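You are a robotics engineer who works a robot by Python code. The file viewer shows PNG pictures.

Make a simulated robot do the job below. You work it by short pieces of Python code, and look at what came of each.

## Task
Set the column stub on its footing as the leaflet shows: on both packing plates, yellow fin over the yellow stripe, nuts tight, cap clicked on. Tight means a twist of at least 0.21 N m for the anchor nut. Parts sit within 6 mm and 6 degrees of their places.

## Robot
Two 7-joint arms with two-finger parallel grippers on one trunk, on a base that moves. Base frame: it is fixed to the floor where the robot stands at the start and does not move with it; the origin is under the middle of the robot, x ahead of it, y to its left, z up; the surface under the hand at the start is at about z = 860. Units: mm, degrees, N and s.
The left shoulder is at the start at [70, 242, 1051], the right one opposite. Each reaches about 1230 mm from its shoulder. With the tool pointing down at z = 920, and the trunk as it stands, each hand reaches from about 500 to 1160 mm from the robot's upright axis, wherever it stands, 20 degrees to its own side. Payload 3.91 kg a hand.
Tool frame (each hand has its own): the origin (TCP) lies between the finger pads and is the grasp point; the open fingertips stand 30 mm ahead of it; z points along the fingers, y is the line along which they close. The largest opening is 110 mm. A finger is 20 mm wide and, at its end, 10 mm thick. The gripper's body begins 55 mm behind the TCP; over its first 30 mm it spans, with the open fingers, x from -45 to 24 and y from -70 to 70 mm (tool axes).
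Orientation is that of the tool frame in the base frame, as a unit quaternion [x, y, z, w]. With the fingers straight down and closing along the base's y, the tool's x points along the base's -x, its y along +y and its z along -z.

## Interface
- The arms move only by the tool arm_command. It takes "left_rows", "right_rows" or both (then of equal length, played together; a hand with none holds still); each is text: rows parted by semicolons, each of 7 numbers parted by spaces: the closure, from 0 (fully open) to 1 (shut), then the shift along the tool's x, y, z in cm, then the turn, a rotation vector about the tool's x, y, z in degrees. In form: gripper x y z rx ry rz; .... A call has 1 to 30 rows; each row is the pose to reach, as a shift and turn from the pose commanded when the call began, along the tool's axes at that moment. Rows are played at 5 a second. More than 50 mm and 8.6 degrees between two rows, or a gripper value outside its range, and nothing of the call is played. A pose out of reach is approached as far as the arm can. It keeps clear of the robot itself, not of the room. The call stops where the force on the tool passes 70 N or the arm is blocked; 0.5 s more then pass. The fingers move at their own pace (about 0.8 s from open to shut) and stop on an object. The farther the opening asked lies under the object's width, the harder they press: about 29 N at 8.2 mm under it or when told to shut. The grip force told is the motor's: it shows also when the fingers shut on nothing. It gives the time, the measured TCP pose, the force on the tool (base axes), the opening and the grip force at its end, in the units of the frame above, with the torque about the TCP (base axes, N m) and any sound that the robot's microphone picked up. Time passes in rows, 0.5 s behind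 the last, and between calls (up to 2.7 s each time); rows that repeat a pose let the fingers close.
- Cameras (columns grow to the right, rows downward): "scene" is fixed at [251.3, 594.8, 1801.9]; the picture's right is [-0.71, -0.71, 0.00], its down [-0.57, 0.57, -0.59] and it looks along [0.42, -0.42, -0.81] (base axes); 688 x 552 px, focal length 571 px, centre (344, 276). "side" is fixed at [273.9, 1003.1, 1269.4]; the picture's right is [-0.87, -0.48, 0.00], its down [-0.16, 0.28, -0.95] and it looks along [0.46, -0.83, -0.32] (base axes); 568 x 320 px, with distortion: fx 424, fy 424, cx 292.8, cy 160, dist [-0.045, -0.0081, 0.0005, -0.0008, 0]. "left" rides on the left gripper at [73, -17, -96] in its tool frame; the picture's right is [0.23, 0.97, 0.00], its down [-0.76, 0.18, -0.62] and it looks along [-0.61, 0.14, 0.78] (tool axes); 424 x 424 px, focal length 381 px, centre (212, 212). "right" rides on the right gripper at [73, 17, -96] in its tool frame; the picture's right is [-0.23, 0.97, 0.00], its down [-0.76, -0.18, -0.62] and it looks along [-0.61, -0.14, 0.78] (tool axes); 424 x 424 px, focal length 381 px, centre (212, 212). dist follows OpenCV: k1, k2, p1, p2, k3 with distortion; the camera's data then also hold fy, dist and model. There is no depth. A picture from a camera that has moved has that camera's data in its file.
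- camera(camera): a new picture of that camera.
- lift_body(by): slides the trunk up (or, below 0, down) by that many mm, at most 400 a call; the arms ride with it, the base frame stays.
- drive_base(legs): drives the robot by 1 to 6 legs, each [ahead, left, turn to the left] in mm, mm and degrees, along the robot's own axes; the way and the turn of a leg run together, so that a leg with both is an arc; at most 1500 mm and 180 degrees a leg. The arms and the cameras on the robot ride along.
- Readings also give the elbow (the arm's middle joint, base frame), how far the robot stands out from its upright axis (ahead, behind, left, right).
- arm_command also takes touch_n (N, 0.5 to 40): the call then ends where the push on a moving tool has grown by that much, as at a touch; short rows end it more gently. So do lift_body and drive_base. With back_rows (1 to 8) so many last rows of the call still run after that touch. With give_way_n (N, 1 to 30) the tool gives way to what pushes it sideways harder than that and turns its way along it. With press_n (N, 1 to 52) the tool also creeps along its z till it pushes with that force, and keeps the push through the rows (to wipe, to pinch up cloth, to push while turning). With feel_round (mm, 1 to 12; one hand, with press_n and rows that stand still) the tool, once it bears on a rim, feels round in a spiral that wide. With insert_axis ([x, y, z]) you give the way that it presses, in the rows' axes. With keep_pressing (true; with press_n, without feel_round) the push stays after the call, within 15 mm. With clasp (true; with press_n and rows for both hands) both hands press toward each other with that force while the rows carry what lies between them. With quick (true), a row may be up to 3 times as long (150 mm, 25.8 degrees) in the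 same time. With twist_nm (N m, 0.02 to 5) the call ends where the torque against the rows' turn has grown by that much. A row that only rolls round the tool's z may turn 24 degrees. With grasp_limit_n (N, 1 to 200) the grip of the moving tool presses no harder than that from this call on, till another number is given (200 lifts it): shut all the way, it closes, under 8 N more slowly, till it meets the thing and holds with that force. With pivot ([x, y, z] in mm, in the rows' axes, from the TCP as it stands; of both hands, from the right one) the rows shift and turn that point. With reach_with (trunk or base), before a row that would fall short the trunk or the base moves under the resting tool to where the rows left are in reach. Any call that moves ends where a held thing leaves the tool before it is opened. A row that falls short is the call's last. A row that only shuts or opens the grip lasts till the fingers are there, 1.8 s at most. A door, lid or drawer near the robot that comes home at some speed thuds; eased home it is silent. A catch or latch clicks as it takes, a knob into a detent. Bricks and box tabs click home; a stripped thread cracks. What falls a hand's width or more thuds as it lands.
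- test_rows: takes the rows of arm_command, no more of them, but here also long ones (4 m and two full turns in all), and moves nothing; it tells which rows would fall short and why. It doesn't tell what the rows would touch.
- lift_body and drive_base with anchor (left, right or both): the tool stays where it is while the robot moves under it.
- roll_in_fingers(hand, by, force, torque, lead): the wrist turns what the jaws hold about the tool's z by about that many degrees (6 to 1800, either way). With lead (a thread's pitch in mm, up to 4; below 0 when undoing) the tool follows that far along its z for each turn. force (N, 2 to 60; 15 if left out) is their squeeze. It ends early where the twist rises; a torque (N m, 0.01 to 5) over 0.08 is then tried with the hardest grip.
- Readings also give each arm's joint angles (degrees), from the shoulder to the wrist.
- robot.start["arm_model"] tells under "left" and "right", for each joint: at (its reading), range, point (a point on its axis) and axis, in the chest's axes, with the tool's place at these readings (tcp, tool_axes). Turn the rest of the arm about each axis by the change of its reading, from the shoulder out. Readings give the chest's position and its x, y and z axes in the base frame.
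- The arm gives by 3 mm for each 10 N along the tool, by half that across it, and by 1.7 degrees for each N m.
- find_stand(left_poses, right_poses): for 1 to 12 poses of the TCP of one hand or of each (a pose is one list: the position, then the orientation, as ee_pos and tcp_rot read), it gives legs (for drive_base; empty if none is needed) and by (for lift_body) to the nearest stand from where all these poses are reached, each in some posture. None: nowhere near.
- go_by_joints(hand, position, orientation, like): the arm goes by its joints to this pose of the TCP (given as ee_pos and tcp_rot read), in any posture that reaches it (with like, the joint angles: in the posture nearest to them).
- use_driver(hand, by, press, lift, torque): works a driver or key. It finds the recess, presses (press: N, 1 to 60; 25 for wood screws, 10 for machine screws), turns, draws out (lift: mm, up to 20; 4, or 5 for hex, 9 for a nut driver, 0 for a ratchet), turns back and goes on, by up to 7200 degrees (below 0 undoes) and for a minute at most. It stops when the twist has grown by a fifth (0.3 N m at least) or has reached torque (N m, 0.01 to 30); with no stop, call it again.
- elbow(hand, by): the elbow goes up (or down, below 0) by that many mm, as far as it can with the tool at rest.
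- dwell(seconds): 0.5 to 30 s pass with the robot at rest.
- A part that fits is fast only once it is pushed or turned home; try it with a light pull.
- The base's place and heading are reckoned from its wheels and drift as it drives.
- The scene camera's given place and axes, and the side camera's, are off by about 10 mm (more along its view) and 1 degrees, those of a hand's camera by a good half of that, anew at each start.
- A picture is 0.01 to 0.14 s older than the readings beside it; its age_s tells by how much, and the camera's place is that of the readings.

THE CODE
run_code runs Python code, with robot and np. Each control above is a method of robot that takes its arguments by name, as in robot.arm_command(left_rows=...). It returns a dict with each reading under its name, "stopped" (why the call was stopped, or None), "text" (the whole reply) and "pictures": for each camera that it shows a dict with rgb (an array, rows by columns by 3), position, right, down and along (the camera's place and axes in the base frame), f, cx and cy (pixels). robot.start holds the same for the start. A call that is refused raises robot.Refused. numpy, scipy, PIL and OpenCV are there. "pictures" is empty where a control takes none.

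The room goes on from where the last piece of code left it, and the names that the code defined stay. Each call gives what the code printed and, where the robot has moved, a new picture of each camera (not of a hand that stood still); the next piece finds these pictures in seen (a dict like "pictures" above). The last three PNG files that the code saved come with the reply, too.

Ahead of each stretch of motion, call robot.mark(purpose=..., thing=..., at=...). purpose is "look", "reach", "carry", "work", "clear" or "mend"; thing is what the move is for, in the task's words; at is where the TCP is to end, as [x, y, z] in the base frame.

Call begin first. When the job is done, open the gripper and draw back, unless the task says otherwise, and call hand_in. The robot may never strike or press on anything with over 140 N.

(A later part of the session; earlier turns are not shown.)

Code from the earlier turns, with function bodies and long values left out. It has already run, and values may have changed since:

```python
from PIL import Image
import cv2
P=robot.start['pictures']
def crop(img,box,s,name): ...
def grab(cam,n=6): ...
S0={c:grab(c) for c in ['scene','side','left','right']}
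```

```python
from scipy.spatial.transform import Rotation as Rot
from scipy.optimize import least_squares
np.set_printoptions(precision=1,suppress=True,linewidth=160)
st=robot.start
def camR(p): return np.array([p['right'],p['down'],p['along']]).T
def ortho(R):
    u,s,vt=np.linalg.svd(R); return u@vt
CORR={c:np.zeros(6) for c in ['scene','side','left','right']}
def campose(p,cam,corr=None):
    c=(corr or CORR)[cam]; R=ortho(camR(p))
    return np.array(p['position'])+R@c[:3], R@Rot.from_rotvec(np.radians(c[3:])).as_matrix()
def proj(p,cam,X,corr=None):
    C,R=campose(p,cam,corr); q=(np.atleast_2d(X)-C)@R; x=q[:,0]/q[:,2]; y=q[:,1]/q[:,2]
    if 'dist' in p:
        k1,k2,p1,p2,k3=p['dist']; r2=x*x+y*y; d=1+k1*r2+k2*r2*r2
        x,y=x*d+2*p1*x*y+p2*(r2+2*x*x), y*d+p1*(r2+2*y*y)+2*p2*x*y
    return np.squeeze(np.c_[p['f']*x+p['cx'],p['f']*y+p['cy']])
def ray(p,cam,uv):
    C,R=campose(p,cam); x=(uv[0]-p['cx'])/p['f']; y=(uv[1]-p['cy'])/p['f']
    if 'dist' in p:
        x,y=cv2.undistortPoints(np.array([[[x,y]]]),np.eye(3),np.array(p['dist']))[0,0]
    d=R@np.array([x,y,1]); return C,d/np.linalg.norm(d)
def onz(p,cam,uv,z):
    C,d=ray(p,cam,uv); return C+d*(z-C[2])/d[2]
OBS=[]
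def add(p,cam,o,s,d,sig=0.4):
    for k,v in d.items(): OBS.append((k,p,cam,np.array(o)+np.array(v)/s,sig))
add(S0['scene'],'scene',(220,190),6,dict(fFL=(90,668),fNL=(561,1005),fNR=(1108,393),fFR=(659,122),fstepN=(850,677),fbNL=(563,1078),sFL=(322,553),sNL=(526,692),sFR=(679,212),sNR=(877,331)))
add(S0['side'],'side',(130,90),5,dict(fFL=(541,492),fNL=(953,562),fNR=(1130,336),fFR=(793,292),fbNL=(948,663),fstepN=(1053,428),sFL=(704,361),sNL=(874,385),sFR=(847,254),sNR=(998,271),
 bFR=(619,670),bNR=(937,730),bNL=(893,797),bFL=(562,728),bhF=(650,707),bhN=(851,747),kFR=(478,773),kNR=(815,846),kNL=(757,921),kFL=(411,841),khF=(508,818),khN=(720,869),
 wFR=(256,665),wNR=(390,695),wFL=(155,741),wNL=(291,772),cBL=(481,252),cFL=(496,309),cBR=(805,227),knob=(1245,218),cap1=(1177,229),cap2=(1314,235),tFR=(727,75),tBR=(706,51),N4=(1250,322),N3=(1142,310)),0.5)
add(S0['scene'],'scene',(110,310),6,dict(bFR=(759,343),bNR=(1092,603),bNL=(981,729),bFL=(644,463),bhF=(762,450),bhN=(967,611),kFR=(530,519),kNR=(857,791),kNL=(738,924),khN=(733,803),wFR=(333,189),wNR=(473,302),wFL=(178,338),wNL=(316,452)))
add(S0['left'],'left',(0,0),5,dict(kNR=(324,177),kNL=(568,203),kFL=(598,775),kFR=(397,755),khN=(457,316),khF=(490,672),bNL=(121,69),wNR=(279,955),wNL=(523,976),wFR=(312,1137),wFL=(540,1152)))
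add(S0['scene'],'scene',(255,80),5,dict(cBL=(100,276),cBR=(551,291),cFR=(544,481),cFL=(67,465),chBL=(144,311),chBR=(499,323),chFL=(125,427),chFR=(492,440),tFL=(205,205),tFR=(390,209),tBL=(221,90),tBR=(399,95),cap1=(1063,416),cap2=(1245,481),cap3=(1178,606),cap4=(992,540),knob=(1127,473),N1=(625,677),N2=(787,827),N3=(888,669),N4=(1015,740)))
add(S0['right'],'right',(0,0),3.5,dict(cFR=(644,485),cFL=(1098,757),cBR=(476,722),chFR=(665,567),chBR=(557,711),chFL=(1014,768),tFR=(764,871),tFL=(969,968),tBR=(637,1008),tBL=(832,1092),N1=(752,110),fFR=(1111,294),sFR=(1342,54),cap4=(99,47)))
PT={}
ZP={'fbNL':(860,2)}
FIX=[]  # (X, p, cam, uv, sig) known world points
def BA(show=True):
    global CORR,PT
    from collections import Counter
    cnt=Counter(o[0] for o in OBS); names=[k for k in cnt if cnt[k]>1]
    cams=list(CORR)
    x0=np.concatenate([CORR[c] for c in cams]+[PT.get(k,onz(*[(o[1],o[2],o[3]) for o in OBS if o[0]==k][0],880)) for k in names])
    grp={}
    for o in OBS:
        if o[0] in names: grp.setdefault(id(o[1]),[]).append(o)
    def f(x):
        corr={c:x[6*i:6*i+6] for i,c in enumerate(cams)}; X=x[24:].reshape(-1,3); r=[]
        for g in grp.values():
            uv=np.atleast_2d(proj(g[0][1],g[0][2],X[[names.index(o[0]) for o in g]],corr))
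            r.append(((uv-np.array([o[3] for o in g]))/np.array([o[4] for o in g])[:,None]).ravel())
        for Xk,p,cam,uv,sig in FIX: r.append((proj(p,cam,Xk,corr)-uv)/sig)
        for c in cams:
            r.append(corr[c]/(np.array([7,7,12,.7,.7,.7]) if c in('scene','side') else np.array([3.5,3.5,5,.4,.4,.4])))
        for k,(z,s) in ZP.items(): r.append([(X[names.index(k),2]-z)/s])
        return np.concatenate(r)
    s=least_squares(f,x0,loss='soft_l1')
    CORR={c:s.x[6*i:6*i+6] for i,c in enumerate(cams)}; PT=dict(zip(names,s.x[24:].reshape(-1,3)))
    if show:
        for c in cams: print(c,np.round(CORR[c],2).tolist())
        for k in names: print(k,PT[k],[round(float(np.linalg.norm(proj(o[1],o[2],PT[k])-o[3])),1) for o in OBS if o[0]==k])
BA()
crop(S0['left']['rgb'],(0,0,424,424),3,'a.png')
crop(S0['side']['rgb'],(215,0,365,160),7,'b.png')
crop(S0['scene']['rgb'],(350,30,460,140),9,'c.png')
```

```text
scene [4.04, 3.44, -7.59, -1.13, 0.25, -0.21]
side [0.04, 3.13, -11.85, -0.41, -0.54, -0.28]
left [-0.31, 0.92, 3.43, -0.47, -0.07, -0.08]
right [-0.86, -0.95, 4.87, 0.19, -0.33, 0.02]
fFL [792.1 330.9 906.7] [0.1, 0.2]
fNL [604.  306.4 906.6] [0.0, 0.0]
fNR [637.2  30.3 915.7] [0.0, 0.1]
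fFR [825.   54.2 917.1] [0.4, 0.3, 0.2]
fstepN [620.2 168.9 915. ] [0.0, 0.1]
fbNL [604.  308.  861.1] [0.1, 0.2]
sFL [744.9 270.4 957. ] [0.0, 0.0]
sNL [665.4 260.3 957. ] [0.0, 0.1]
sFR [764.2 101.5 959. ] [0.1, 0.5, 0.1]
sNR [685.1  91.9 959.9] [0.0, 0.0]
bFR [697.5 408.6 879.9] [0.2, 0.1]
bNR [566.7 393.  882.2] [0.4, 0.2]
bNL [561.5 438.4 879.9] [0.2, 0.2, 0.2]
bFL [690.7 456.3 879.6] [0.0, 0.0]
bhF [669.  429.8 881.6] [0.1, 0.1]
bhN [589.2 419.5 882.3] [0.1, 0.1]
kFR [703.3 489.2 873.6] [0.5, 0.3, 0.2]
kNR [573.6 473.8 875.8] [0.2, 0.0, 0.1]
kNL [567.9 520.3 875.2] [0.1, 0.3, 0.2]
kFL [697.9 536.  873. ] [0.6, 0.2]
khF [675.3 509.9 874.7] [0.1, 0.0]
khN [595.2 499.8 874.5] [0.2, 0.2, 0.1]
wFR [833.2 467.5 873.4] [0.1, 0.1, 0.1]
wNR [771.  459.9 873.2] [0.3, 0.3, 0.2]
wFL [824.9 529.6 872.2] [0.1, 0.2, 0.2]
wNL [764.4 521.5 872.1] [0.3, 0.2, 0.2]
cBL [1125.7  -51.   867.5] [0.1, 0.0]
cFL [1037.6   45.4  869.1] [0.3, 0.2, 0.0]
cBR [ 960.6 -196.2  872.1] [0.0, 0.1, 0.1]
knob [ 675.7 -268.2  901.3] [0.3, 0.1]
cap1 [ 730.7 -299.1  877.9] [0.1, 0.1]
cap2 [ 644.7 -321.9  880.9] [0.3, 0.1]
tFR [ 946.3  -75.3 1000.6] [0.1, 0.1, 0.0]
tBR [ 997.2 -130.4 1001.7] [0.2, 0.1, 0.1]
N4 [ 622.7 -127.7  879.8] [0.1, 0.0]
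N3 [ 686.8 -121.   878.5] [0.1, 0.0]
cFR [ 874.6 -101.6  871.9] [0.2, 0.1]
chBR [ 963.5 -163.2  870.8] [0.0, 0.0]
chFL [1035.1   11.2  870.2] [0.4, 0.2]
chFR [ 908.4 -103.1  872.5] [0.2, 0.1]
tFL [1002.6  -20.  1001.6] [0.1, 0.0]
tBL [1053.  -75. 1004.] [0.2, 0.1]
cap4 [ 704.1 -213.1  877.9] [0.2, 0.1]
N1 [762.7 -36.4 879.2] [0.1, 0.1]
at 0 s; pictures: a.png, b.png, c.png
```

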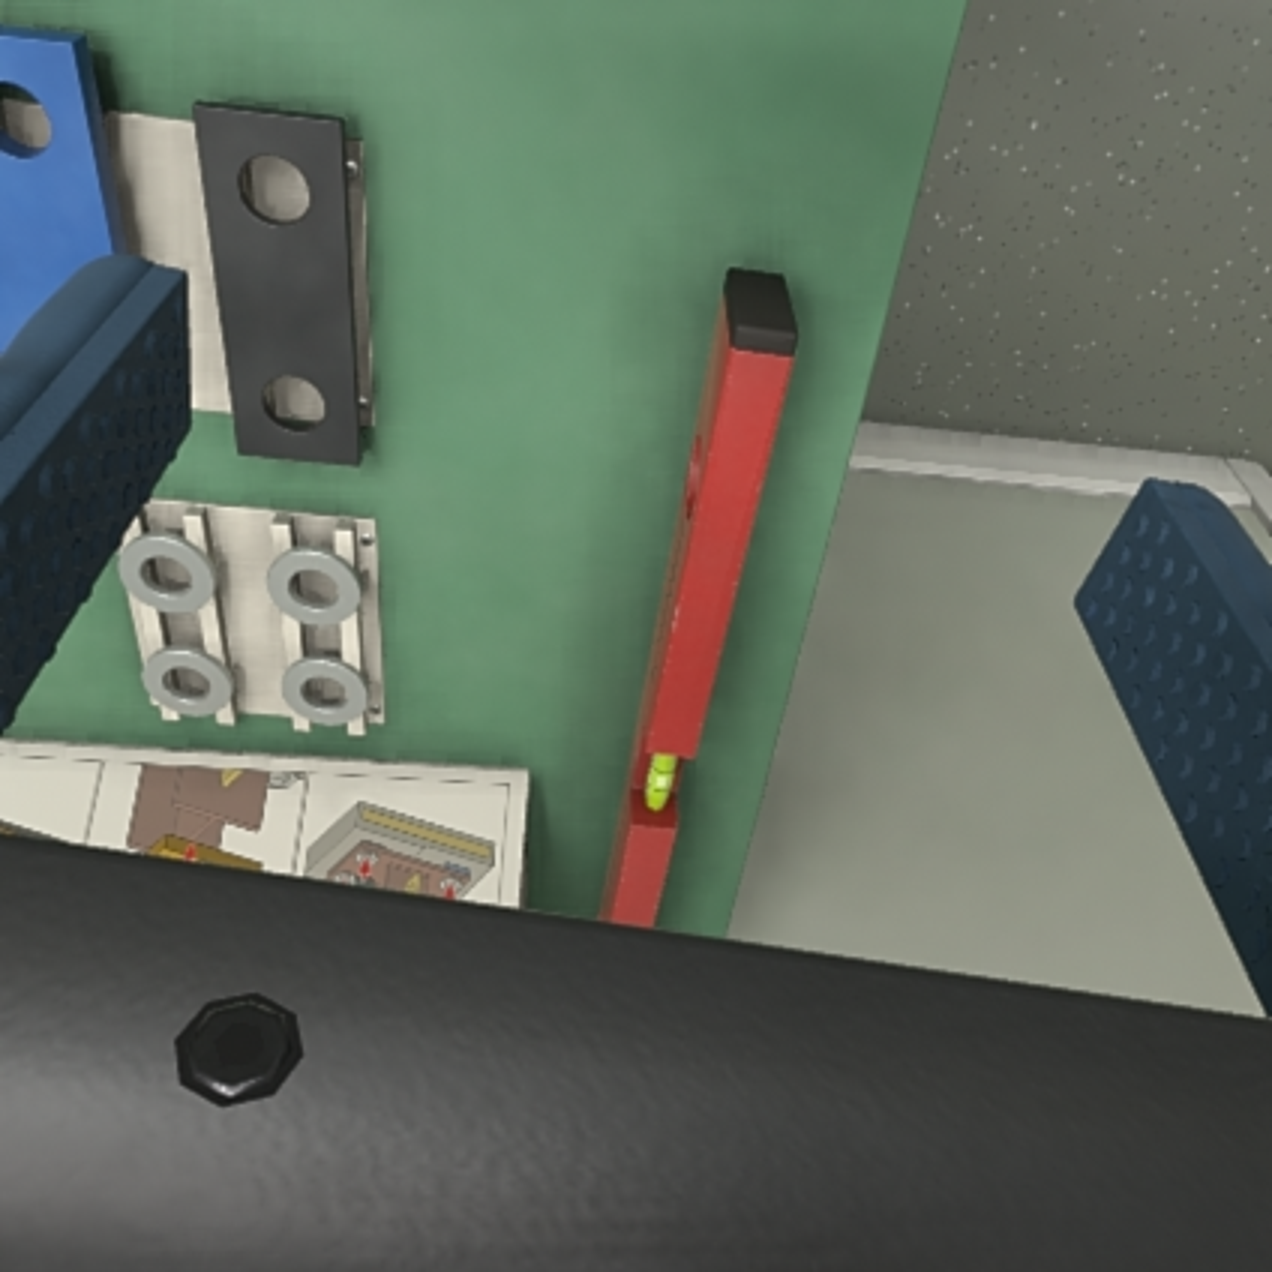

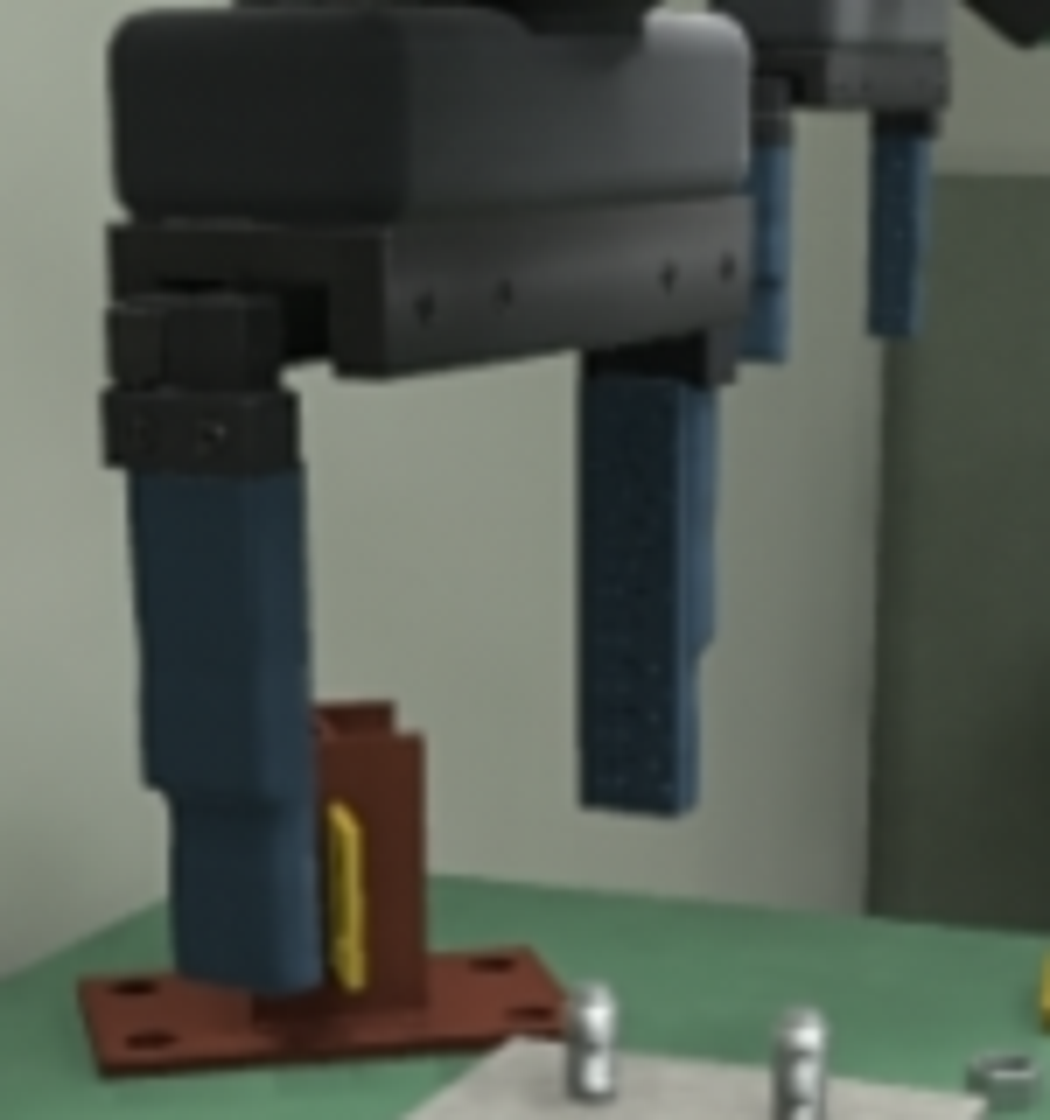

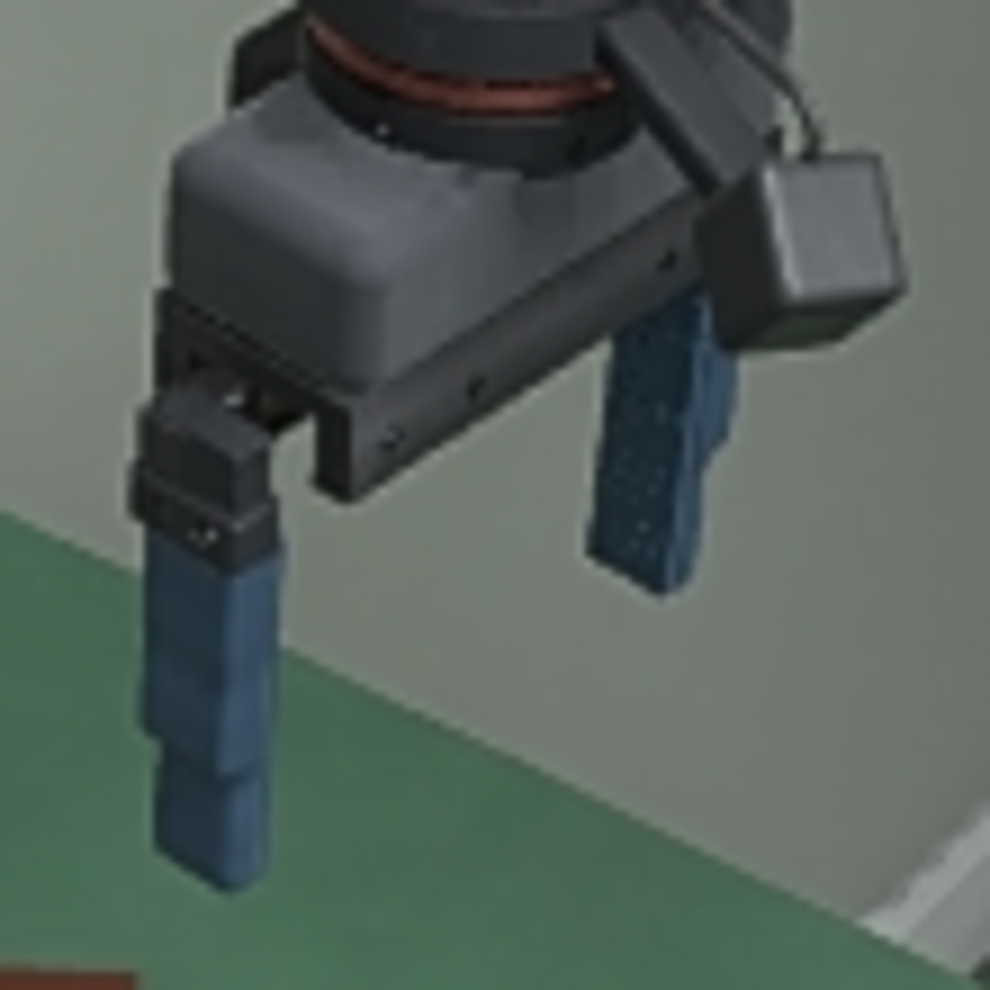

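```python
def pose(r,h): return np.array(r[h+'_ee_pos'],float),Rot.from_quat(r[h+'_tcp_rot'])
def tw(r,h,v): p,R=pose(r,h); return p+R.apply(v)
L=[('left',(10,-55,30),'left',np.array((187,272))/3),('left',(-10,-55,30),'left',np.array((191,428))/3),('left',(10,55,30),'left',np.array((1147,480))/3),('left',(-10,55,30),'left',np.array((1075,603))/3),
('right',(10,-55,30),'right',np.array((219,589))/3.5),('right',(-10,-55,30),'right',np.array((300,733))/3.5),('right',(10,55,30),'right',np.array((1359,340))/3.5),('right',(-10,55,30),'right',np.array((1350,520))/3.5),
('left',(-10,-55,30),'side',np.array((580,806))/7+(215,0)),('left',(10,-55,30),'side',np.array((678,817))/7+(215,0)),
('right',(-10,-55,30),'side',np.array((869,335))/7+(215,0)),('right',(10,-55,30),'side',np.array((912,338))/7+(215,0)),
('right',(-10,-55,30),'scene',np.array((586,553))/9+(350,30)),('right',(10,-55,30),'scene',np.array((662,597))/9+(350,30))]
for h,v,c,uv in L: print(h,v,c,uv,proj(S0[c],c,tw(st,h,v))-uv)
```

```text
left (10, -55, 30) left [62.3 90.7] [1.3 6.3]
left (-10, -55, 30) left [ 63.7 142.7] [0.6 5.6]
left (10, 55, 30) left [382.3 160. ] [-17.    1.6]
left (-10, 55, 30) left [358.3 201. ] [-16.2   1.7]
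right (10, -55, 30) right [ 62.6 168.3] [ 1.5 -3.7]
right (-10, -55, 30) right [ 85.7 209.4] [ 1.4 -3.2]
right (10, 55, 30) right [388.3  97.1] [-17.7   2.1]
right (-10, 55, 30) right [385.7 148.6] [-16.3   3. ]
left (-10, -55, 30) side [297.9 115.1] [-2.2 -2.2]
left (10, -55, 30) side [311.9 116.7] [-2.1 -2. ]
right (-10, -55, 30) side [339.1  47.9] [-0.9  1.7]
right (10, -55, 30) side [345.3  48.3] [-0.3  1.6]
right (-10, -55, 30) scene [415.1  91.4] [-0.1  1.8]
right (10, -55, 30) scene [423.6  96.3] [0.2 2.1]
at 0 s; pictures: none, as the robot has not moved
```

```python
FING=[(st,h,np.sign(v[0]),np.sign(v[1]),S0[c],c,uv) for h,v,c,uv in L]
FG=np.array([10.,2.,30.])
LEVEL=[['fFL','fNL'],['fNR','fFR','fstepN'],['sFL','sNL','sFR','sNR'],['bFR','bNR','bNL','bFL','bhF','bhN'],['kFR','kNR','kNL','kFL','khF','khN'],['wFR','wNR','wFL','wNL'],['cBL','cFL','cBR','cFR','chBR','chFL','chFR'],['tFR','tBR','tFL','tBL'],['N1','N3','N4'],['cap1','cap2','cap4']]
ZP={'fbNL':(860,4)}
def BA(show=True,only=None):
    global CORR,PT,FG
    from collections import Counter
    cnt=Counter(o[0] for o in OBS); names=[k for k in cnt if cnt[k]>1]
    cams=list(CORR)
    x0=np.concatenate([CORR[c] for c in cams]+[FG]+[PT.get(k,onz(*[(o[1],o[2],o[3]) for o in OBS if o[0]==k][0],880)) for k in names])
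    grp={}
    for o in OBS:
        if o[0] in names: grp.setdefault(id(o[1]),[]).append(o)
    G=[(g[0][1],g[0][2],[names.index(o[0]) for o in g],np.array([o[3] for o in g]),np.array([o[4] for o in g])[:,None]) for g in grp.values()]
    LV=[[names.index(k) for k in l if k in names] for l in LEVEL]
    def fres(corr,fg): return [proj(p,c,tw(r,h,(sx*fg[0],sy*(r[h+'_gripper_width']/2+fg[1]),fg[2])),corr)-uv for r,h,sx,sy,p,c,uv in FING]
    def f(x):
        corr={c:x[6*i:6*i+6] for i,c in enumerate(cams)}; fg=x[24:27]; X=x[27:].reshape(-1,3); r=[]
        for p,c,idx,uv,sg in G: r.append(((np.atleast_2d(proj(p,c,X[idx],corr))-uv)/sg).ravel())
        r+= [e/0.8 for e in fres(corr,fg)]
        r.append((fg-[10,0,30])/[1,3,2])
        for c in cams:
            r.append(corr[c]/(np.array([7,7,12,.7,.7,.7]) if c in('scene','side') else np.array([3.5,3.5,6,.4,.4,.4])))
        for k,(z,s) in ZP.items(): r.append([(X[names.index(k),2]-z)/s])
        for l in LV:
            if l: r.append((X[l,2]-X[l,2].mean())/0.3)
        return np.concatenate(r)
    s=least_squares(f,x0,loss='soft_l1',max_nfev=40)
    CORR={c:s.x[6*i:6*i+6] for i,c in enumerate(cams)}; FG=s.x[24:27]; PT=dict(zip(names,s.x[27:].reshape(-1,3)))
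    if show:
        for c in cams: print(c,np.round(CORR[c],2).tolist())
        print(FG,np.array(fres(CORR,FG)).T)
        for k in names:
            if only is None or k.startswith(only): print(k,PT[k],[round(float(np.linalg.norm(proj(o[1],o[2],PT[k])-o[3])),1) for o in OBS if o[0]==k])
BA()
```

```text
scene [6.02, -0.66, 0.12, -1.27, 0.11, 0.23]
side [-2.89, -3.96, -3.11, -0.78, -0.42, 0.12]
left [-2.61, 0.75, 7.43, -0.88, -0.37, -0.13]
right [-3.7, -1.76, 8.94, 0.19, -0.21, 0.47]
[ 9.6  1.7 29.9] [[ 0.1 -0.2  0.2 -0.2 -0.1 -0.  -0.1  0.  -0.1 -0.3 -0.7 -0.3  0.3  0.3]
 [ 0.4 -0.1 -0.  -0.3  0.1 -0.1 -0.4  0.4 -0.3 -0.2  0.2  0.1  0.2  0.3]]
fFL [794.3 328.6 908.1] [0.1, 0.2]
fNL [606.9 305.5 908.1] [0.0, 0.1]
fNR [638.8  30.8 915.1] [0.0, 0.2]
fFR [826.6  52.4 915.2] [0.4, 0.1, 0.2]
fstepN [622.5 168.6 915.1] [0.0, 0.1]
fbNL [607.1 307.3 862.8] [0.1, 0.2]
sFL [746.9 268.5 957.7] [0.0, 0.0]
sNL [667.7 259.  957.7] [0.0, 0.1]
sFR [766.   99.5 957.7] [0.2, 0.5, 0.1]
sNR [687.4  90.2 957.7] [0.1, 0.3]
bFR [699.8 407.  883.3] [0.4, 0.2]
bNR [570.7 391.4 883.3] [0.6, 0.2]
bNL [565.3 437.3 883.3] [0.4, 0.2, 0.1]
bFL [693.4 454.3 883.3] [0.3, 0.1]
bhF [672.5 427.5 883.3] [0.3, 0.1]
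bhN [593.3 417.6 883.4] [0.5, 0.2]
kFR [705.7 487.  877.7] [0.8, 0.1, 0.2]
kNR [577.9 471.8 877.8] [0.4, 0.1, 0.1]
kNL [572.3 518.  877.8] [0.3, 0.2, 0.2]
kFL [700.1 533.5 877.7] [0.6, 0.1]
khF [678.6 507.3 877.8] [0.1, 0.0]
khN [599.  497.8 877.8] [0.2, 0.2, 0.1]
wFR [836.  464.4 876.1] [0.3, 0.0, 0.1]
wNR [773.9 457.2 876.1] [0.4, 0.3, 0.1]
wFL [827.2 526.4 876.1] [0.1, 0.2, 0.1]
wNL [766.9 518.7 876.1] [0.3, 0.3, 0.4]
cBL [1123.5  -51.7  868.4] [0.4, 0.1]
cFL [1038.    43.   868.4] [0.3, 0.1, 0.1]
cBR [ 961.1 -197.8  868.4] [0.2, 0.1, 0.1]
knob [ 676.5 -267.7  897.1] [0.2, 0.1]
cap1 [ 730.8 -297.7  874.6] [0.3, 0.1]
cap2 [ 646.2 -322.7  874.7] [0.4, 0.1]
tFR [945.8 -77.5 998.9] [0.2, 0.3, 0.1]
tBR [ 997.  -132.9  998.9] [0.3, 0.1, 0.1]
N4 [ 624.4 -127.4  876.6] [0.1, 0.0]
N3 [ 687.8 -120.1  876.6] [0.2, 0.1]
cFR [ 875.9 -103.1  868.4] [0.2, 0.1]
chBR [ 963.4 -164.4  868.4] [0.1, 0.1]
chFL [1036.1    8.8  868.4] [0.4, 0.2]
chFR [ 909.9 -104.9  868.4] [0.4, 0.1]
tFL [1003.5  -23.   999. ] [0.1, 0.1]
tBL [1056.   -78.8  999. ] [0.7, 0.3]
cap4 [ 704.9 -213.   874.7] [0.1, 0.0]
N1 [764.2 -37.4 876.6] [0.2, 0.1]
at 0 s; pictures: none, as the robot has not moved
```

```python
def overlay(p,cam,box,s,polys,name):
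    im=np.array(Image.fromarray(p['rgb']).crop(box).resize((int((box[2]-box[0])*s),int((box[3]-box[1])*s)),Image.BICUBIC))
    for X,col in polys:
        uv=(np.atleast_2d(proj(p,cam,np.array(X)))-box[:2])*s-0.5
        if len(uv)==1: cv2.circle(im,tuple(np.round(uv[0]).astype(int)),3,col,-1)
        else: cv2.polylines(im,[np.round(uv*16).astype(np.int32)],True,col,1,cv2.LINE_AA,4)
    Image.fromarray(im).save(name)
def rect(r,h,x0,x1,y0,y1,z): return tw(r,h,[(x0,y0,z),(x1,y0,z),(x1,y1,z),(x0,y1,z)])
def bright(p,g=0.6):
    q=dict(p); q['rgb']=(255*(p['rgb']/255.)**g).astype(np.uint8); return q
for h,cam,box,s,n in [('right','scene',(340,0,470,135),8,'a.png'),('left','side',(190,0,370,150),7,'b.png'),('left','scene',(110,370,240,520),7,'c.png')]:
    overlay(bright(S0[cam]),cam,box,s,[(rect(st,h,-45,24,-70,70,-55),(255,0,0)),(rect(st,h,-45,24,-70,70,-85),(255,255,0)),(rect(st,h,-10,10,-55,55,30),(0,255,255)),([tw(st,h,(73,17 if h=='right' else -17,-96))],(255,0,255))],n)
```

```text
at 0 s; pictures: a.png, b.png, c.png
```

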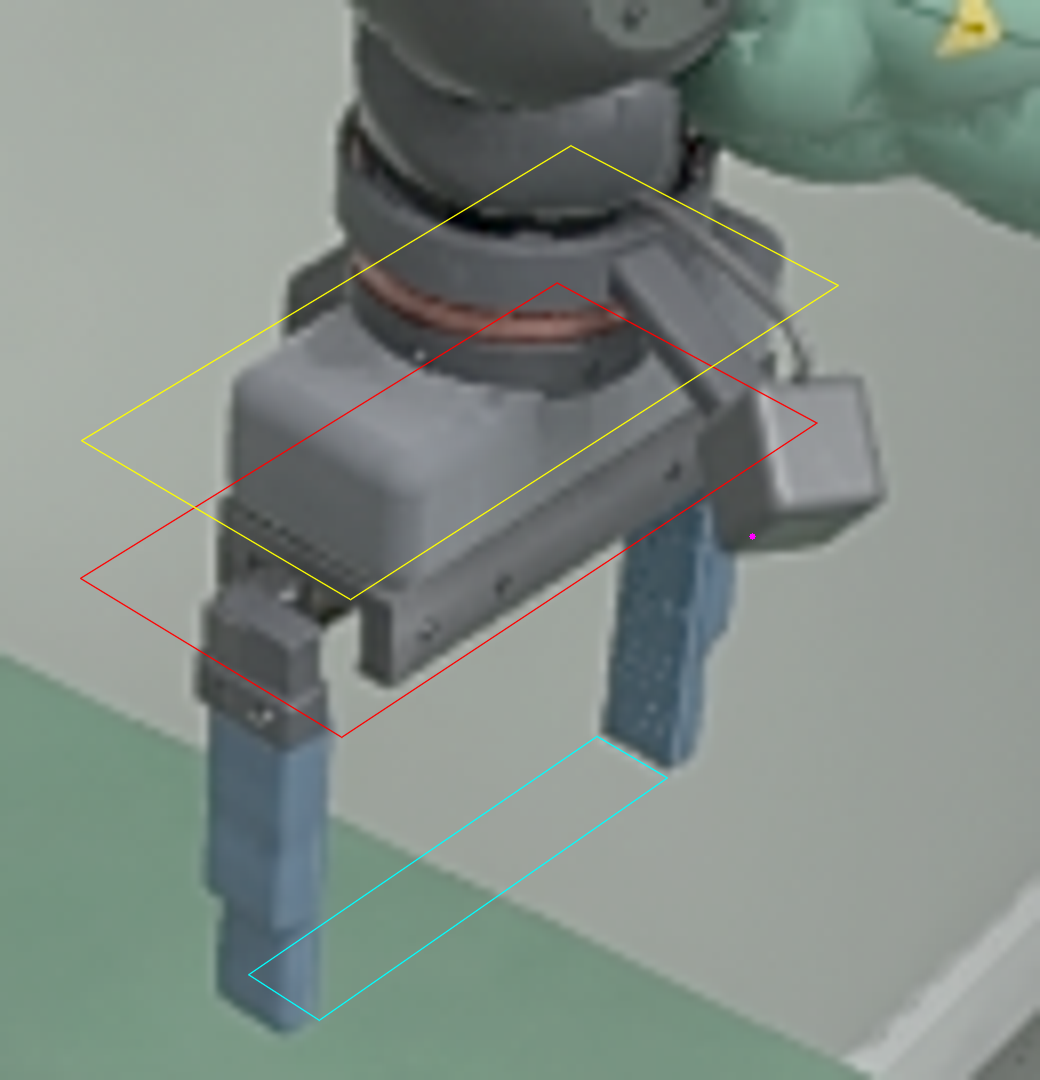

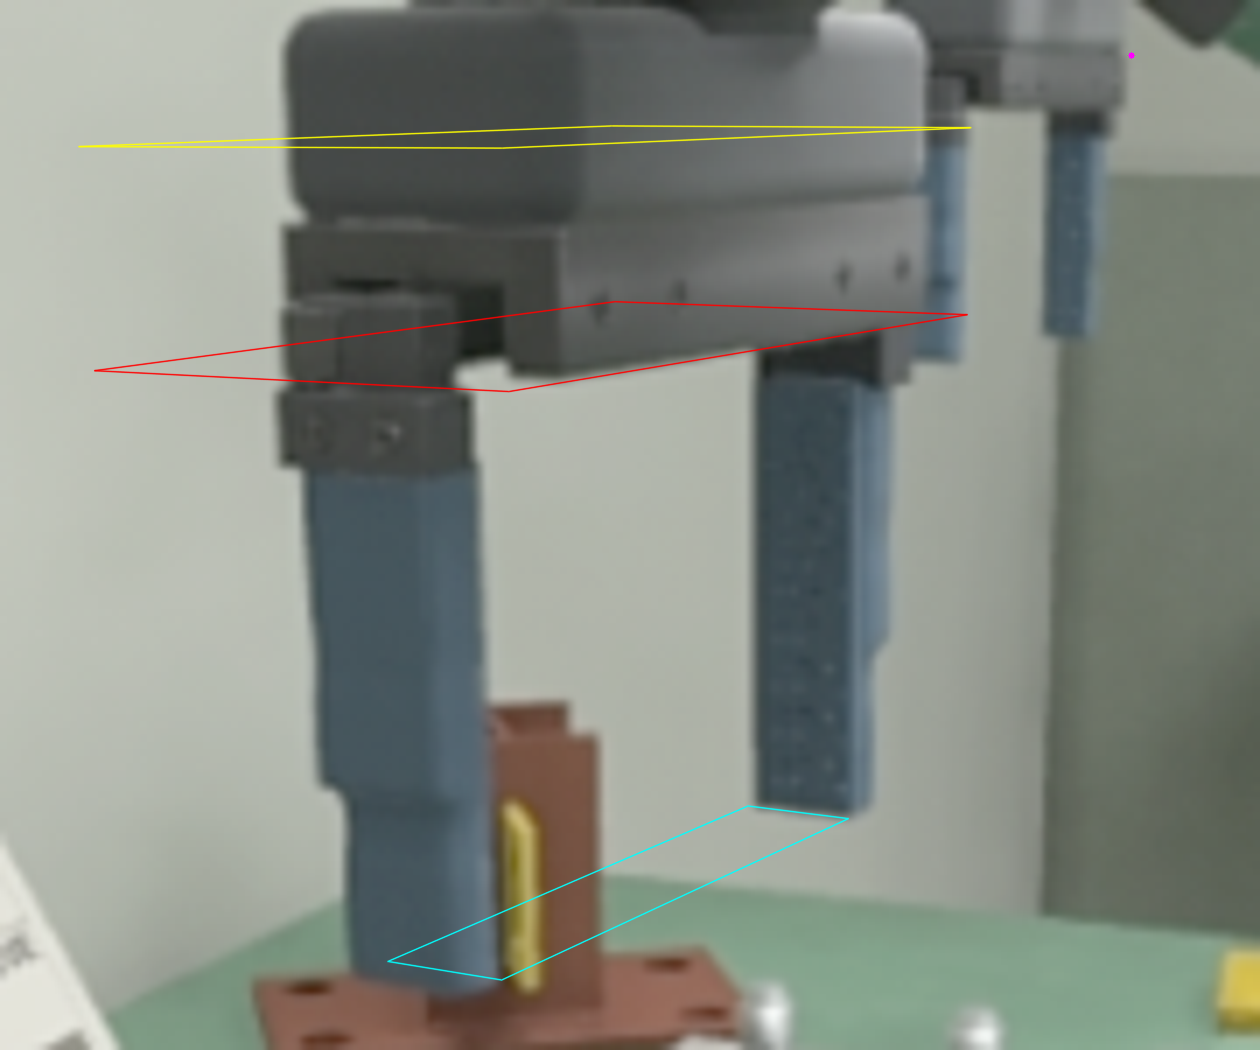

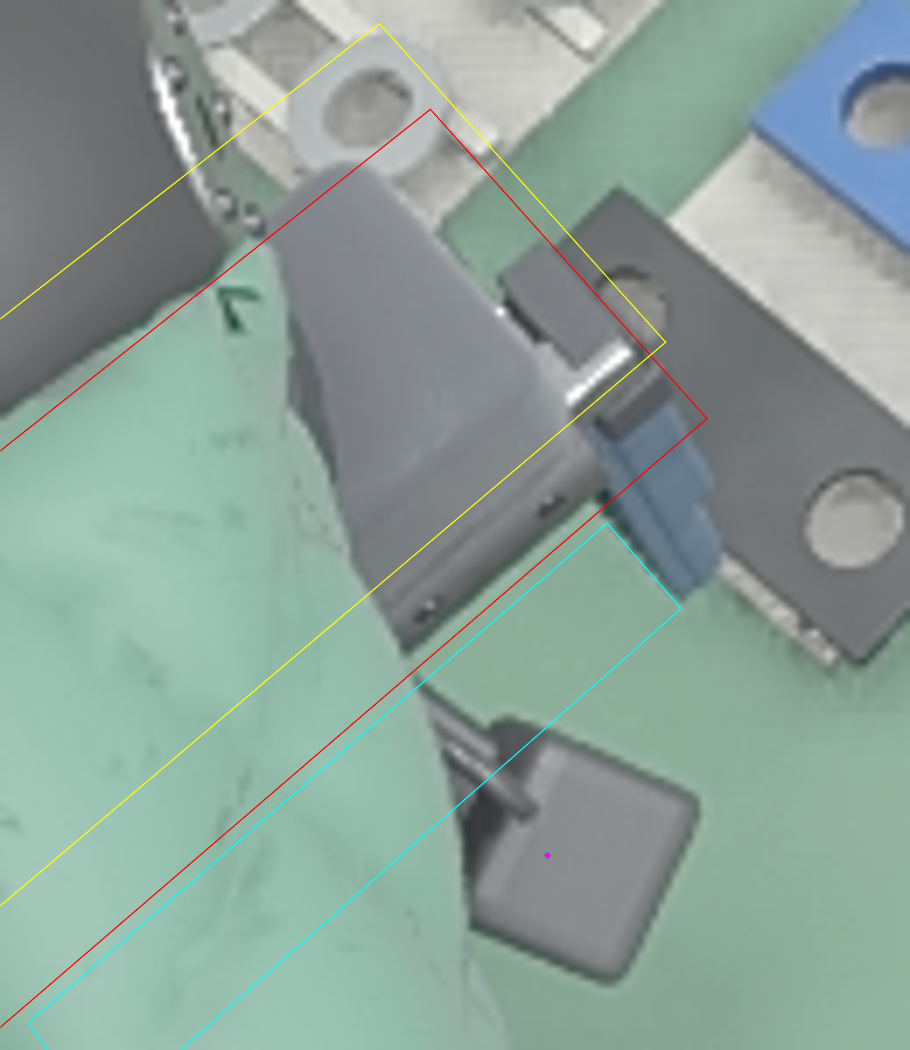

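```python
from scipy.spatial.transform import Slerp
R0=Rot.from_quat([0,1,0,0])
def RY(yaw,tilt=0): return Rot.from_euler('z',yaw,degrees=True)*R0*Rot.from_euler('y',tilt,degrees=True)
last=st; GR={'left':0.,'right':0.}
def cl(w): return float(np.clip(1-w/110.,0,1))
def fmt(p0,Rc,poses):
    out=[]
    for g,p,R in poses:
        d=Rc.inv().apply(np.array(p)-p0)/10; rv=np.degrees((Rc.inv()*R).as_rotvec())
        out.append('%.4f %.3f %.3f %.3f %.3f %.3f %.3f'%(g,*d,*rv))
    return '; '.join(out)
def plan(h,pts,R1=None,w=None,v=44,rad=40,wr=7.5,acc=14,rspan=(0,1),gspan=(0,0.7),start=None):
    p0,Rc=start or pose(last,h); R1=Rc if R1 is None else R1
    W=[p0]+[np.array(p,float) for p in pts]; path=[W[0]]
    for i in range(1,len(W)-1):
        a,b,c=W[i-1:i+2]; la=np.linalg.norm(a-b); lc=np.linalg.norm(c-b)
        s=b+(a-b)/la*min(rad,la*(0.5)); e=b+(c-b)/lc*min(rad,lc*0.5)
        path+=[(1-t)**2*s+2*t*(1-t)*b+t*t*e for t in np.linspace(0,1,15)]
    path=np.array(path+[W[-1]]); cs=np.r_[0,np.cumsum(np.linalg.norm(np.diff(path,axis=0),axis=1))]; Lh=max(cs[-1],1e-6)
    ang=np.degrees((Rc.inv()*R1).magnitude())/(rspan[1]-rspan[0])
    vmax=min(v/Lh,wr/max(ang,1e-6)); a=min(acc/Lh,3.5/max(ang,1e-6))
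    for n in range(1,200):
        stp=np.array([min(vmax,a*(i+0.7),a*(n-i-0.4)) for i in range(n)])
        if stp.sum()>=1: break
    u=np.cumsum(stp)/stp.sum(); sl=Slerp([0,1],Rot.concatenate([Rc,R1]))
    g0=GR[h]; g1=g0 if w is None else cl(w)
    fr=lambda t,s: float(np.clip((t-s[0])/(s[1]-s[0]),0,1))
    return [(g0+(g1-g0)*fr(t,gspan),np.array([np.interp(t*Lh,cs,path[:,k]) for k in range(3)]),sl(fr(t,rspan))) for t in u]
def yawof(R):
    y=R.apply([0,1,0]); return np.degrees(np.arctan2(-y[0],y[1]))
def rep(r,hs):
    for h in hs:
        p,R=pose(r,h); print(h,'t',r['time_s'],'pos',p,'yaw %.1f'%yawof(R),'zax',np.round(R.apply([0,0,1]),3).tolist(),'F',r[h+'_force'],'T',r[h+'_wrist_torque'],'w',r[h+'_gripper_width'],'gf',r[h+'_finger_force'],'J',r[h+'_joint angles'],'stop:',r['stopped'])
    ex=[l for l in r['text'].split('\n') if not l.startswith(('left_','right_','time_s','trunk','robot x','stands','chest'))]
    if ex: print('   ',ex)
def play(quiet=False,test=False,**kw):
    global last
    pl={h:kw.pop(h) for h in ('left','right') if h in kw}
    n=max(len(v) for v in pl.values())
    args={h+'_rows':fmt(*pose(last,h),v+[v[-1]]*(n-len(v))) for h,v in pl.items()}
    if test: print(n,robot.test_rows(**args)['text']); return
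    r=robot.arm_command(**args,**kw); last=r
    for h,v in pl.items(): GR[h]=v[-1][0]
    if not quiet or r['stopped']: rep(r,pl)
    return r
def grip(h,w,n=1,**kw):
    p,R=pose(last,h); return play(**{h:[(cl(w),p,R)]*n},**kw)
def snap(c,n=4):
    q=grab(c,n); q['r']=last; return q
def mark(pu,th,at): robot.mark(purpose=pu,thing=th,at=[float(round(x,1)) for x in at])
bc=(PT['bhF']+PT['bhN'])/2; print(bc)
pl=plan('left',[(bc[0],bc[1],1010),(bc[0],bc[1],955)],RY(7),w=68)
play(left=pl,test=True)
mark('reach','blue packing plate',(bc[0],bc[1],902))
play(left=pl)
L1=snap('left')
overlay(L1,'left',(0,0,424,330),3.5,[([PT[k] for k in ('bFR','bNR','bNL','bFL')],(255,0,0)),([PT[k] for k in ('kFR','kNR','kNL','kFL')],(255,0,0))]+[([PT[k]],(255,0,0)) for k in ('bhF','bhN','khF','khN','wNR','wNL')],'a.png')
```

```text
[632.9 422.5 883.3]
11 every row is in reach
left t 3.4 pos [631.  419.7 957.8] yaw 6.7 zax [0.002, -0.002, -1.0] F [0.3, -0.3, -0.8] T [-0.01, 0.0, 0.0] w 68.9 gf 0.1 J [-23.2, 126.1, 17.8, 119.8, 115.2, -66.2, 44.2] stop: None
    ["left joints allow a turn about the tool's z of: [220.0, -140.0]"]
at 3 s; pictures: scene, left, side, a.png
```

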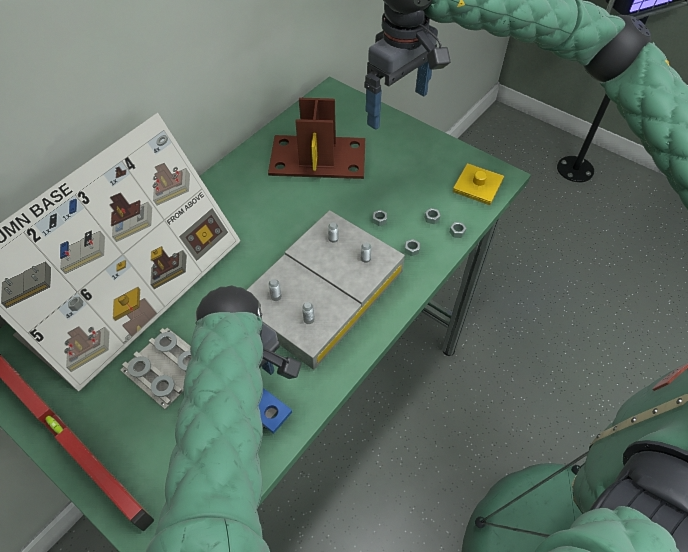

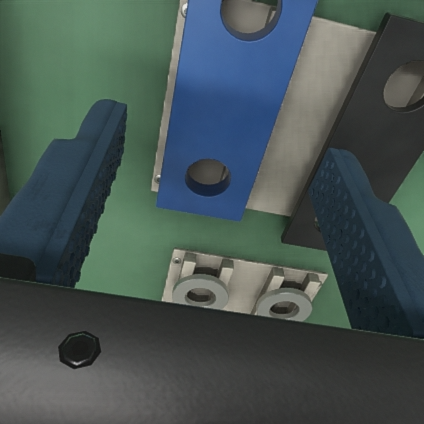

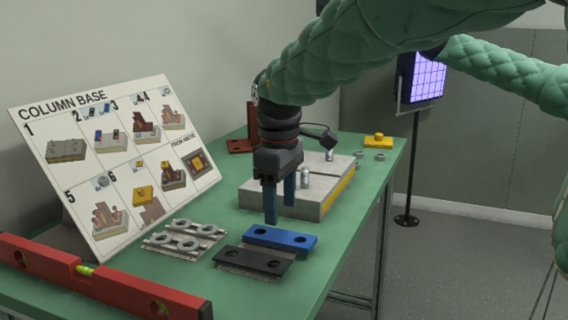

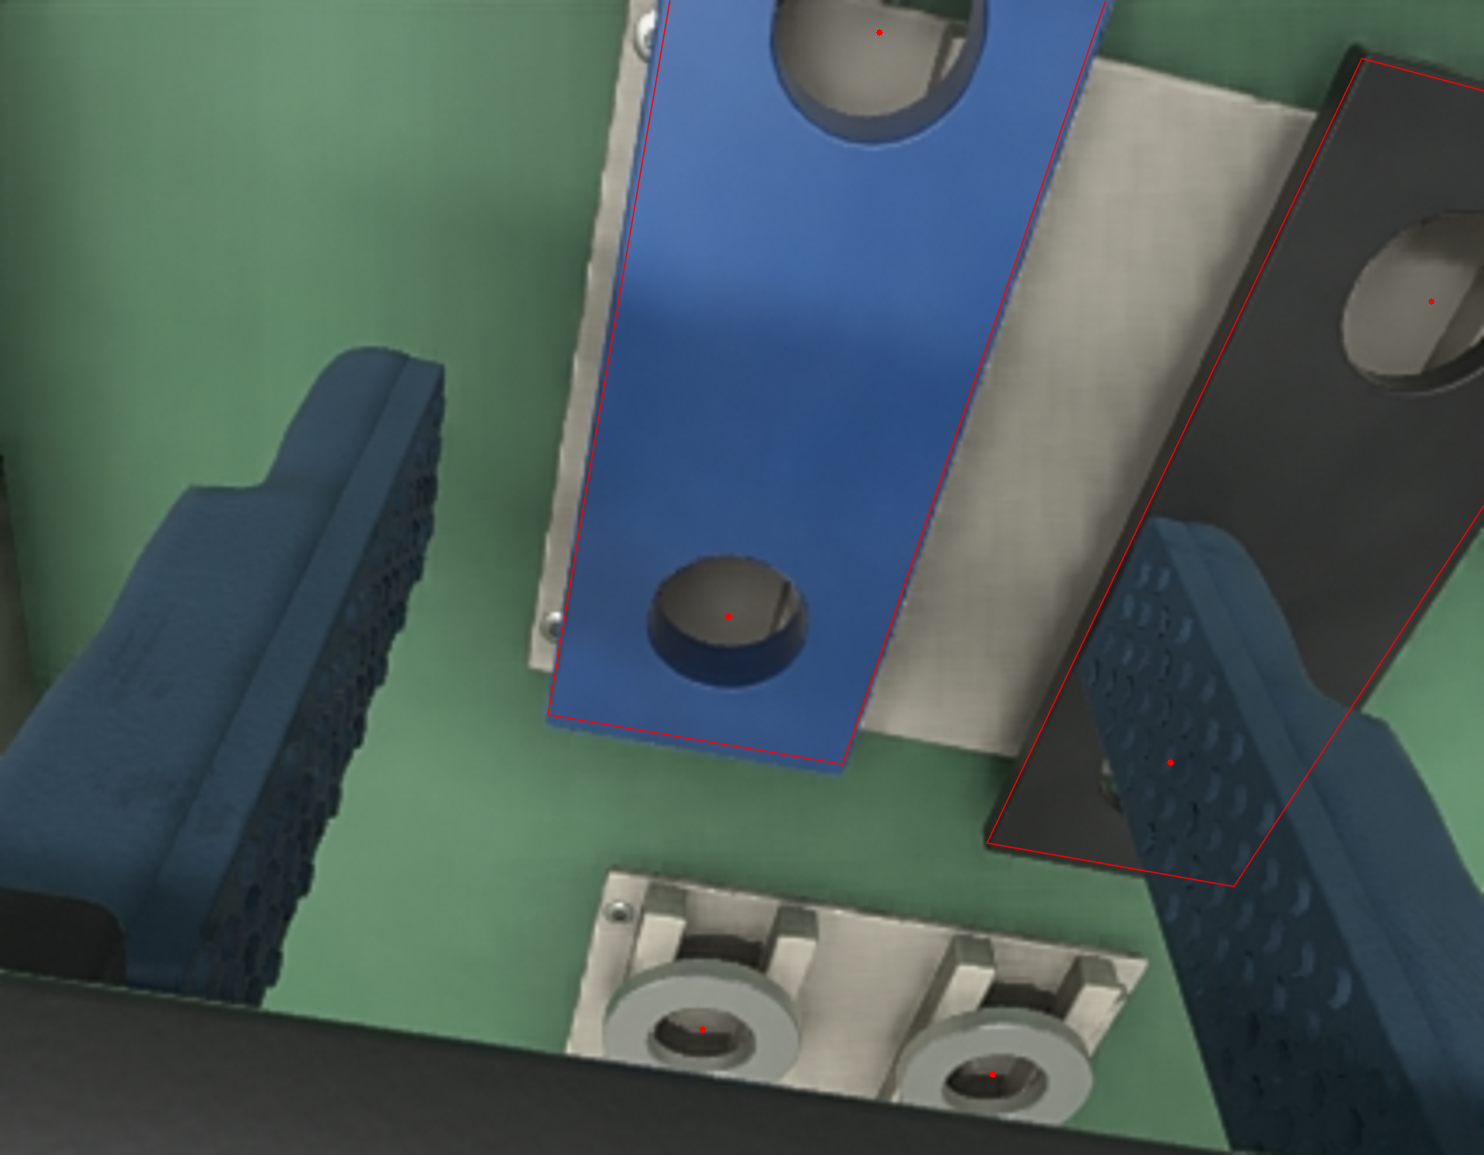

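```python
add(L1,'left',(0,0),3.5,dict(bFR=(546,723),bFL=(841,774),bhF=(728,624),kNR=(1364,57),kFR=(987,849),wNR=(702,1037),wNL=(995,1079)),0.5)
FING+= [(last,'left',1,-1,L1,'left',np.array((444,365))/3.5),(last,'left',1,1,L1,'left',np.array((1151,517))/3.5)]
BA(only=('b','k','w','s'))
bc=(PT['bhF']+PT['bhN'])/2; d=PT['bhF']-PT['bhN']; print(bc,np.degrees(np.arctan2(d[1],d[0])))
print(np.linalg.norm(onz(L1,'left',np.array((770,35))/3.5,bc[2])-onz(L1,'left',np.array((988,20))/3.5,bc[2])))
play(left=plan('left',[(bc[0],bc[1],bc[2]-10.5+30)],RY(7),acc=9))
grip('left',0)
L2=snap('left')
```

```text
scene [6.1, -0.76, 2.0, -1.26, 0.08, 0.26]
side [-2.93, -4.34, -0.62, -0.79, -0.45, 0.18]
left [-2.22, 0.24, 8.81, -0.97, -0.54, -0.21]
right [-3.84, -2.02, 10.26, 0.13, -0.15, 0.5]
[ 9.5  1.  29.8] [[ 0.5  0.2  0.6  0.2  0.1 -0.  -0.1 -0.  -0.1 -0.4 -0.6 -0.2  0.4  0.4 -1.7 -0.7]
 [ 0.9  0.1  0.6  0.1  0.2 -0.2 -0.2  0.2 -0.2 -0.1  0.  -0.1  0.2  0.3 -1.3 -0.7]]
sFL [747.5 268.2 957.7] [0.1, 0.1]
sNL [668.4 258.8 957.7] [0.0, 0.1]
sFR [766.7  99.2 957.6] [0.4, 0.5, 0.2]
sNR [688.1  90.3 957.7] [0.1, 0.4]
bFR [700.5 406.9 884.3] [0.4, 0.4, 0.1]
bNR [571.3 391.3 884.4] [0.5, 0.2]
bNL [565.9 437.3 884.3] [0.6, 0.2, 0.1]
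bFL [694.2 454.  884.3] [0.5, 0.3, 0.2]
bhF [673.1 427.4 884.4] [0.2, 0.2, 0.1]
bhN [593.9 417.4 884.4] [0.3, 0.1]
kFR [706.3 486.6 878.3] [0.7, 0.1, 0.3, 0.1]
kNR [578.4 471.3 878.2] [0.4, 0.2, 0.5, 0.3]
kNL [573.  517.5 878.3] [0.4, 0.3, 0.3]
kFL [700.6 532.8 878.2] [0.4, 0.1]
khF [679.1 506.8 878.3] [0.2, 0.1]
khN [599.7 497.3 878.3] [0.2, 0.2, 0.1]
wFR [836.1 464.  877.1] [0.2, 0.1, 0.1]
wNR [774.2 456.9 877.1] [0.4, 0.2, 0.2, 0.3]
wFL [827.2 525.8 877.1] [0.2, 0.1, 0.0]
wNL [766.6 518.3 877.1] [0.5, 0.5, 0.2, 0.3]
knob [ 677.2 -267.2  897. ] [0.2, 0.1]
[633.5 422.4 884.4] 7.1922059317451605
23.699170792430582
left t 4.8 pos [633.3 423.5 901. ] yaw 7.0 zax [0.0, -0.002, -1.0] F [-0.4, 0.0, 0.6] T [-0.01, -0.01, 0.0] w 68.9 gf 0.1 J [-27.8, 126.0, 16.6, 120.2, 111.5, -61.5, 46.0] stop: None
    ["left joints allow a turn about the tool's z of: [220.0, -140.0]"]
left t 5.9 pos [633.1 423.3 901.1] yaw 7.0 zax [0.002, 0.0, -1.0] F [0.4, 0.5, 0.5] T [0.02, 0.08, 0.04] w 47.6 gf 29.1 J [-27.8, 126.1, 16.5, 120.3, 111.3, -61.4, 46.2] stop: None
    ["left joints allow a turn about the tool's z of: [220.0, -140.0]"]
at 6 s; pictures: scene, left, side
```

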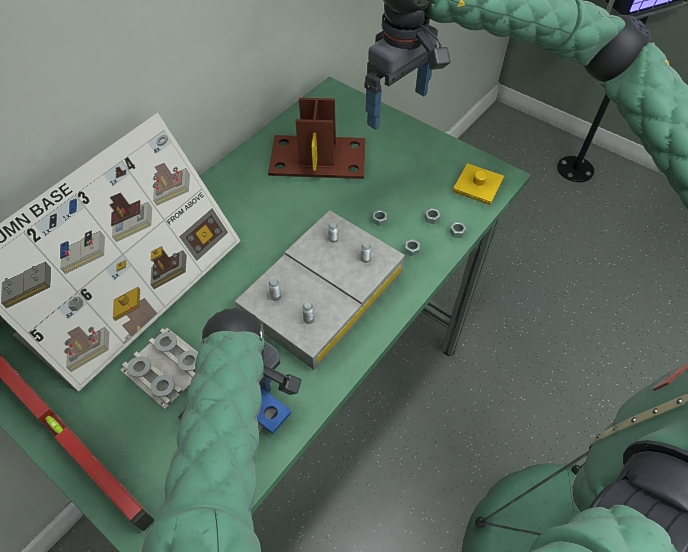

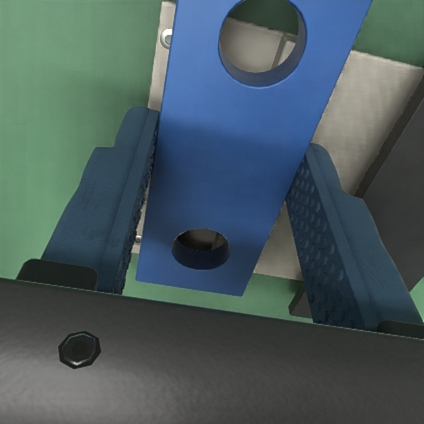

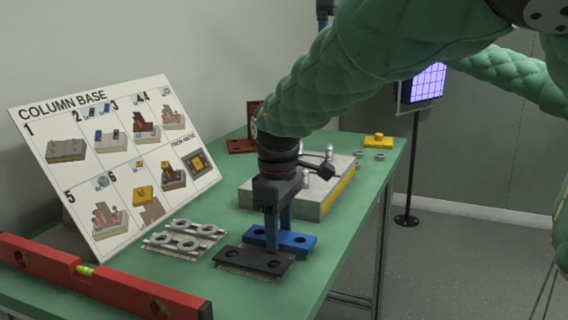

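```python
MOUNT={}
for h in ('left','right'):
    p,R=pose(st,h); MOUNT[h]=(R.inv().apply(P[h]['position']-p), R.inv()*Rot.from_matrix(ortho(camR(P[h])))); print(MOUNT[h][0])
def toolpose(q,h):
    R=Rot.from_matrix(ortho(camR(q)))*MOUNT[h][1].inv(); return q['position']-R.apply(MOUNT[h][0]),R
for q in (S0['left'],L1,L2):
    p,R=toolpose(q,'left'); print(p,yawof(R),np.round(R.apply([0,0,1]),4).tolist())
print(robot.camera(camera='left').keys(), robot.camera(camera='left')['text'])
print(last['text'])
def circ(c,r,n=48): 
    t=np.linspace(0,2*np.pi,n,endpoint=False); return np.array(c)+np.c_[r*np.cos(t),r*np.sin(t),0*t]
overlay(L2,'left',(0,0,424,330),3.5,[([PT[k] for k in ('bFR','bNR','bNL','bFL')],(255,0,0))]+[(circ(PT[k],12),(255,0,0)) for k in ('bhF','bhN')],'a.png')
```

```text
[ 73.3 -18.2 -95.2]
[ 71.2  17.3 -96. ]
[ 514.   609.7 1179.7] -0.0 [-0.002, 0.0, -1.0]
[631.6 420.6 957.9] 6.650642740018551 [0.0001, -0.0035, -1.0]
[632.8 424.  902.5] 7.162694326489345 [-0.001, 0.0007, -1.0]
dict_keys(['stopped', 'text', 'taken', 'pictures']) taken
time_s: 5.9
left_ee_pos: [633.1, 423.3, 901.1]
left_tcp_rot: [-0.061, 0.998, 0.0, 0.001]
left_force: [0.4, 0.5, 0.5]
left_mean force: [-0.34, -0.47, 0.32]
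left_wrist_torque: [0.02, 0.08, 0.04]
left_gripper_width: 47.6
left_finger_force: 29.1
left_joint angles: [-27.8, 126.1, 16.5, 120.3, 111.3, -61.4, 46.2]
left_elbow: [254.7, 672.0, 1323.0]
right_ee_pos: [738.2, -30.8, 1203.9]
right_tcp_rot: [0.001, 1.0, -0.001, -0.001]
right_force: [-0.5, -0.6, 0.1]
right_mean force: [0.28, 0.02, -0.01]
right_wrist_torque: [0.03, -0.02, -0.02]
right_gripper_width: 109.9
right_finger_force: 0.0
right_joint angles: [103.3, 26.0, -69.2, 92.6, -75.9, 115.3, -108.0]
right_elbow: [552.2, -449.3, 1177.5]
left joints allow a turn about the tool's z of: [220.0, -140.0]
trunk travel left (down, up): [-496.0, 444.0]
robot x, y, heading: [-0.7, 1.0, -0.1]
stands out: [797.0, 270.0, 777.0, 538.0]
chest position: [9.7, 2.3, 1049.9]
chest axes: [[1.0, 0.0, -0.009], [0.0, 1.0, -0.0024], [0.009, 0.0024, 1.0]]
at 6 s; pictures: a.png
```

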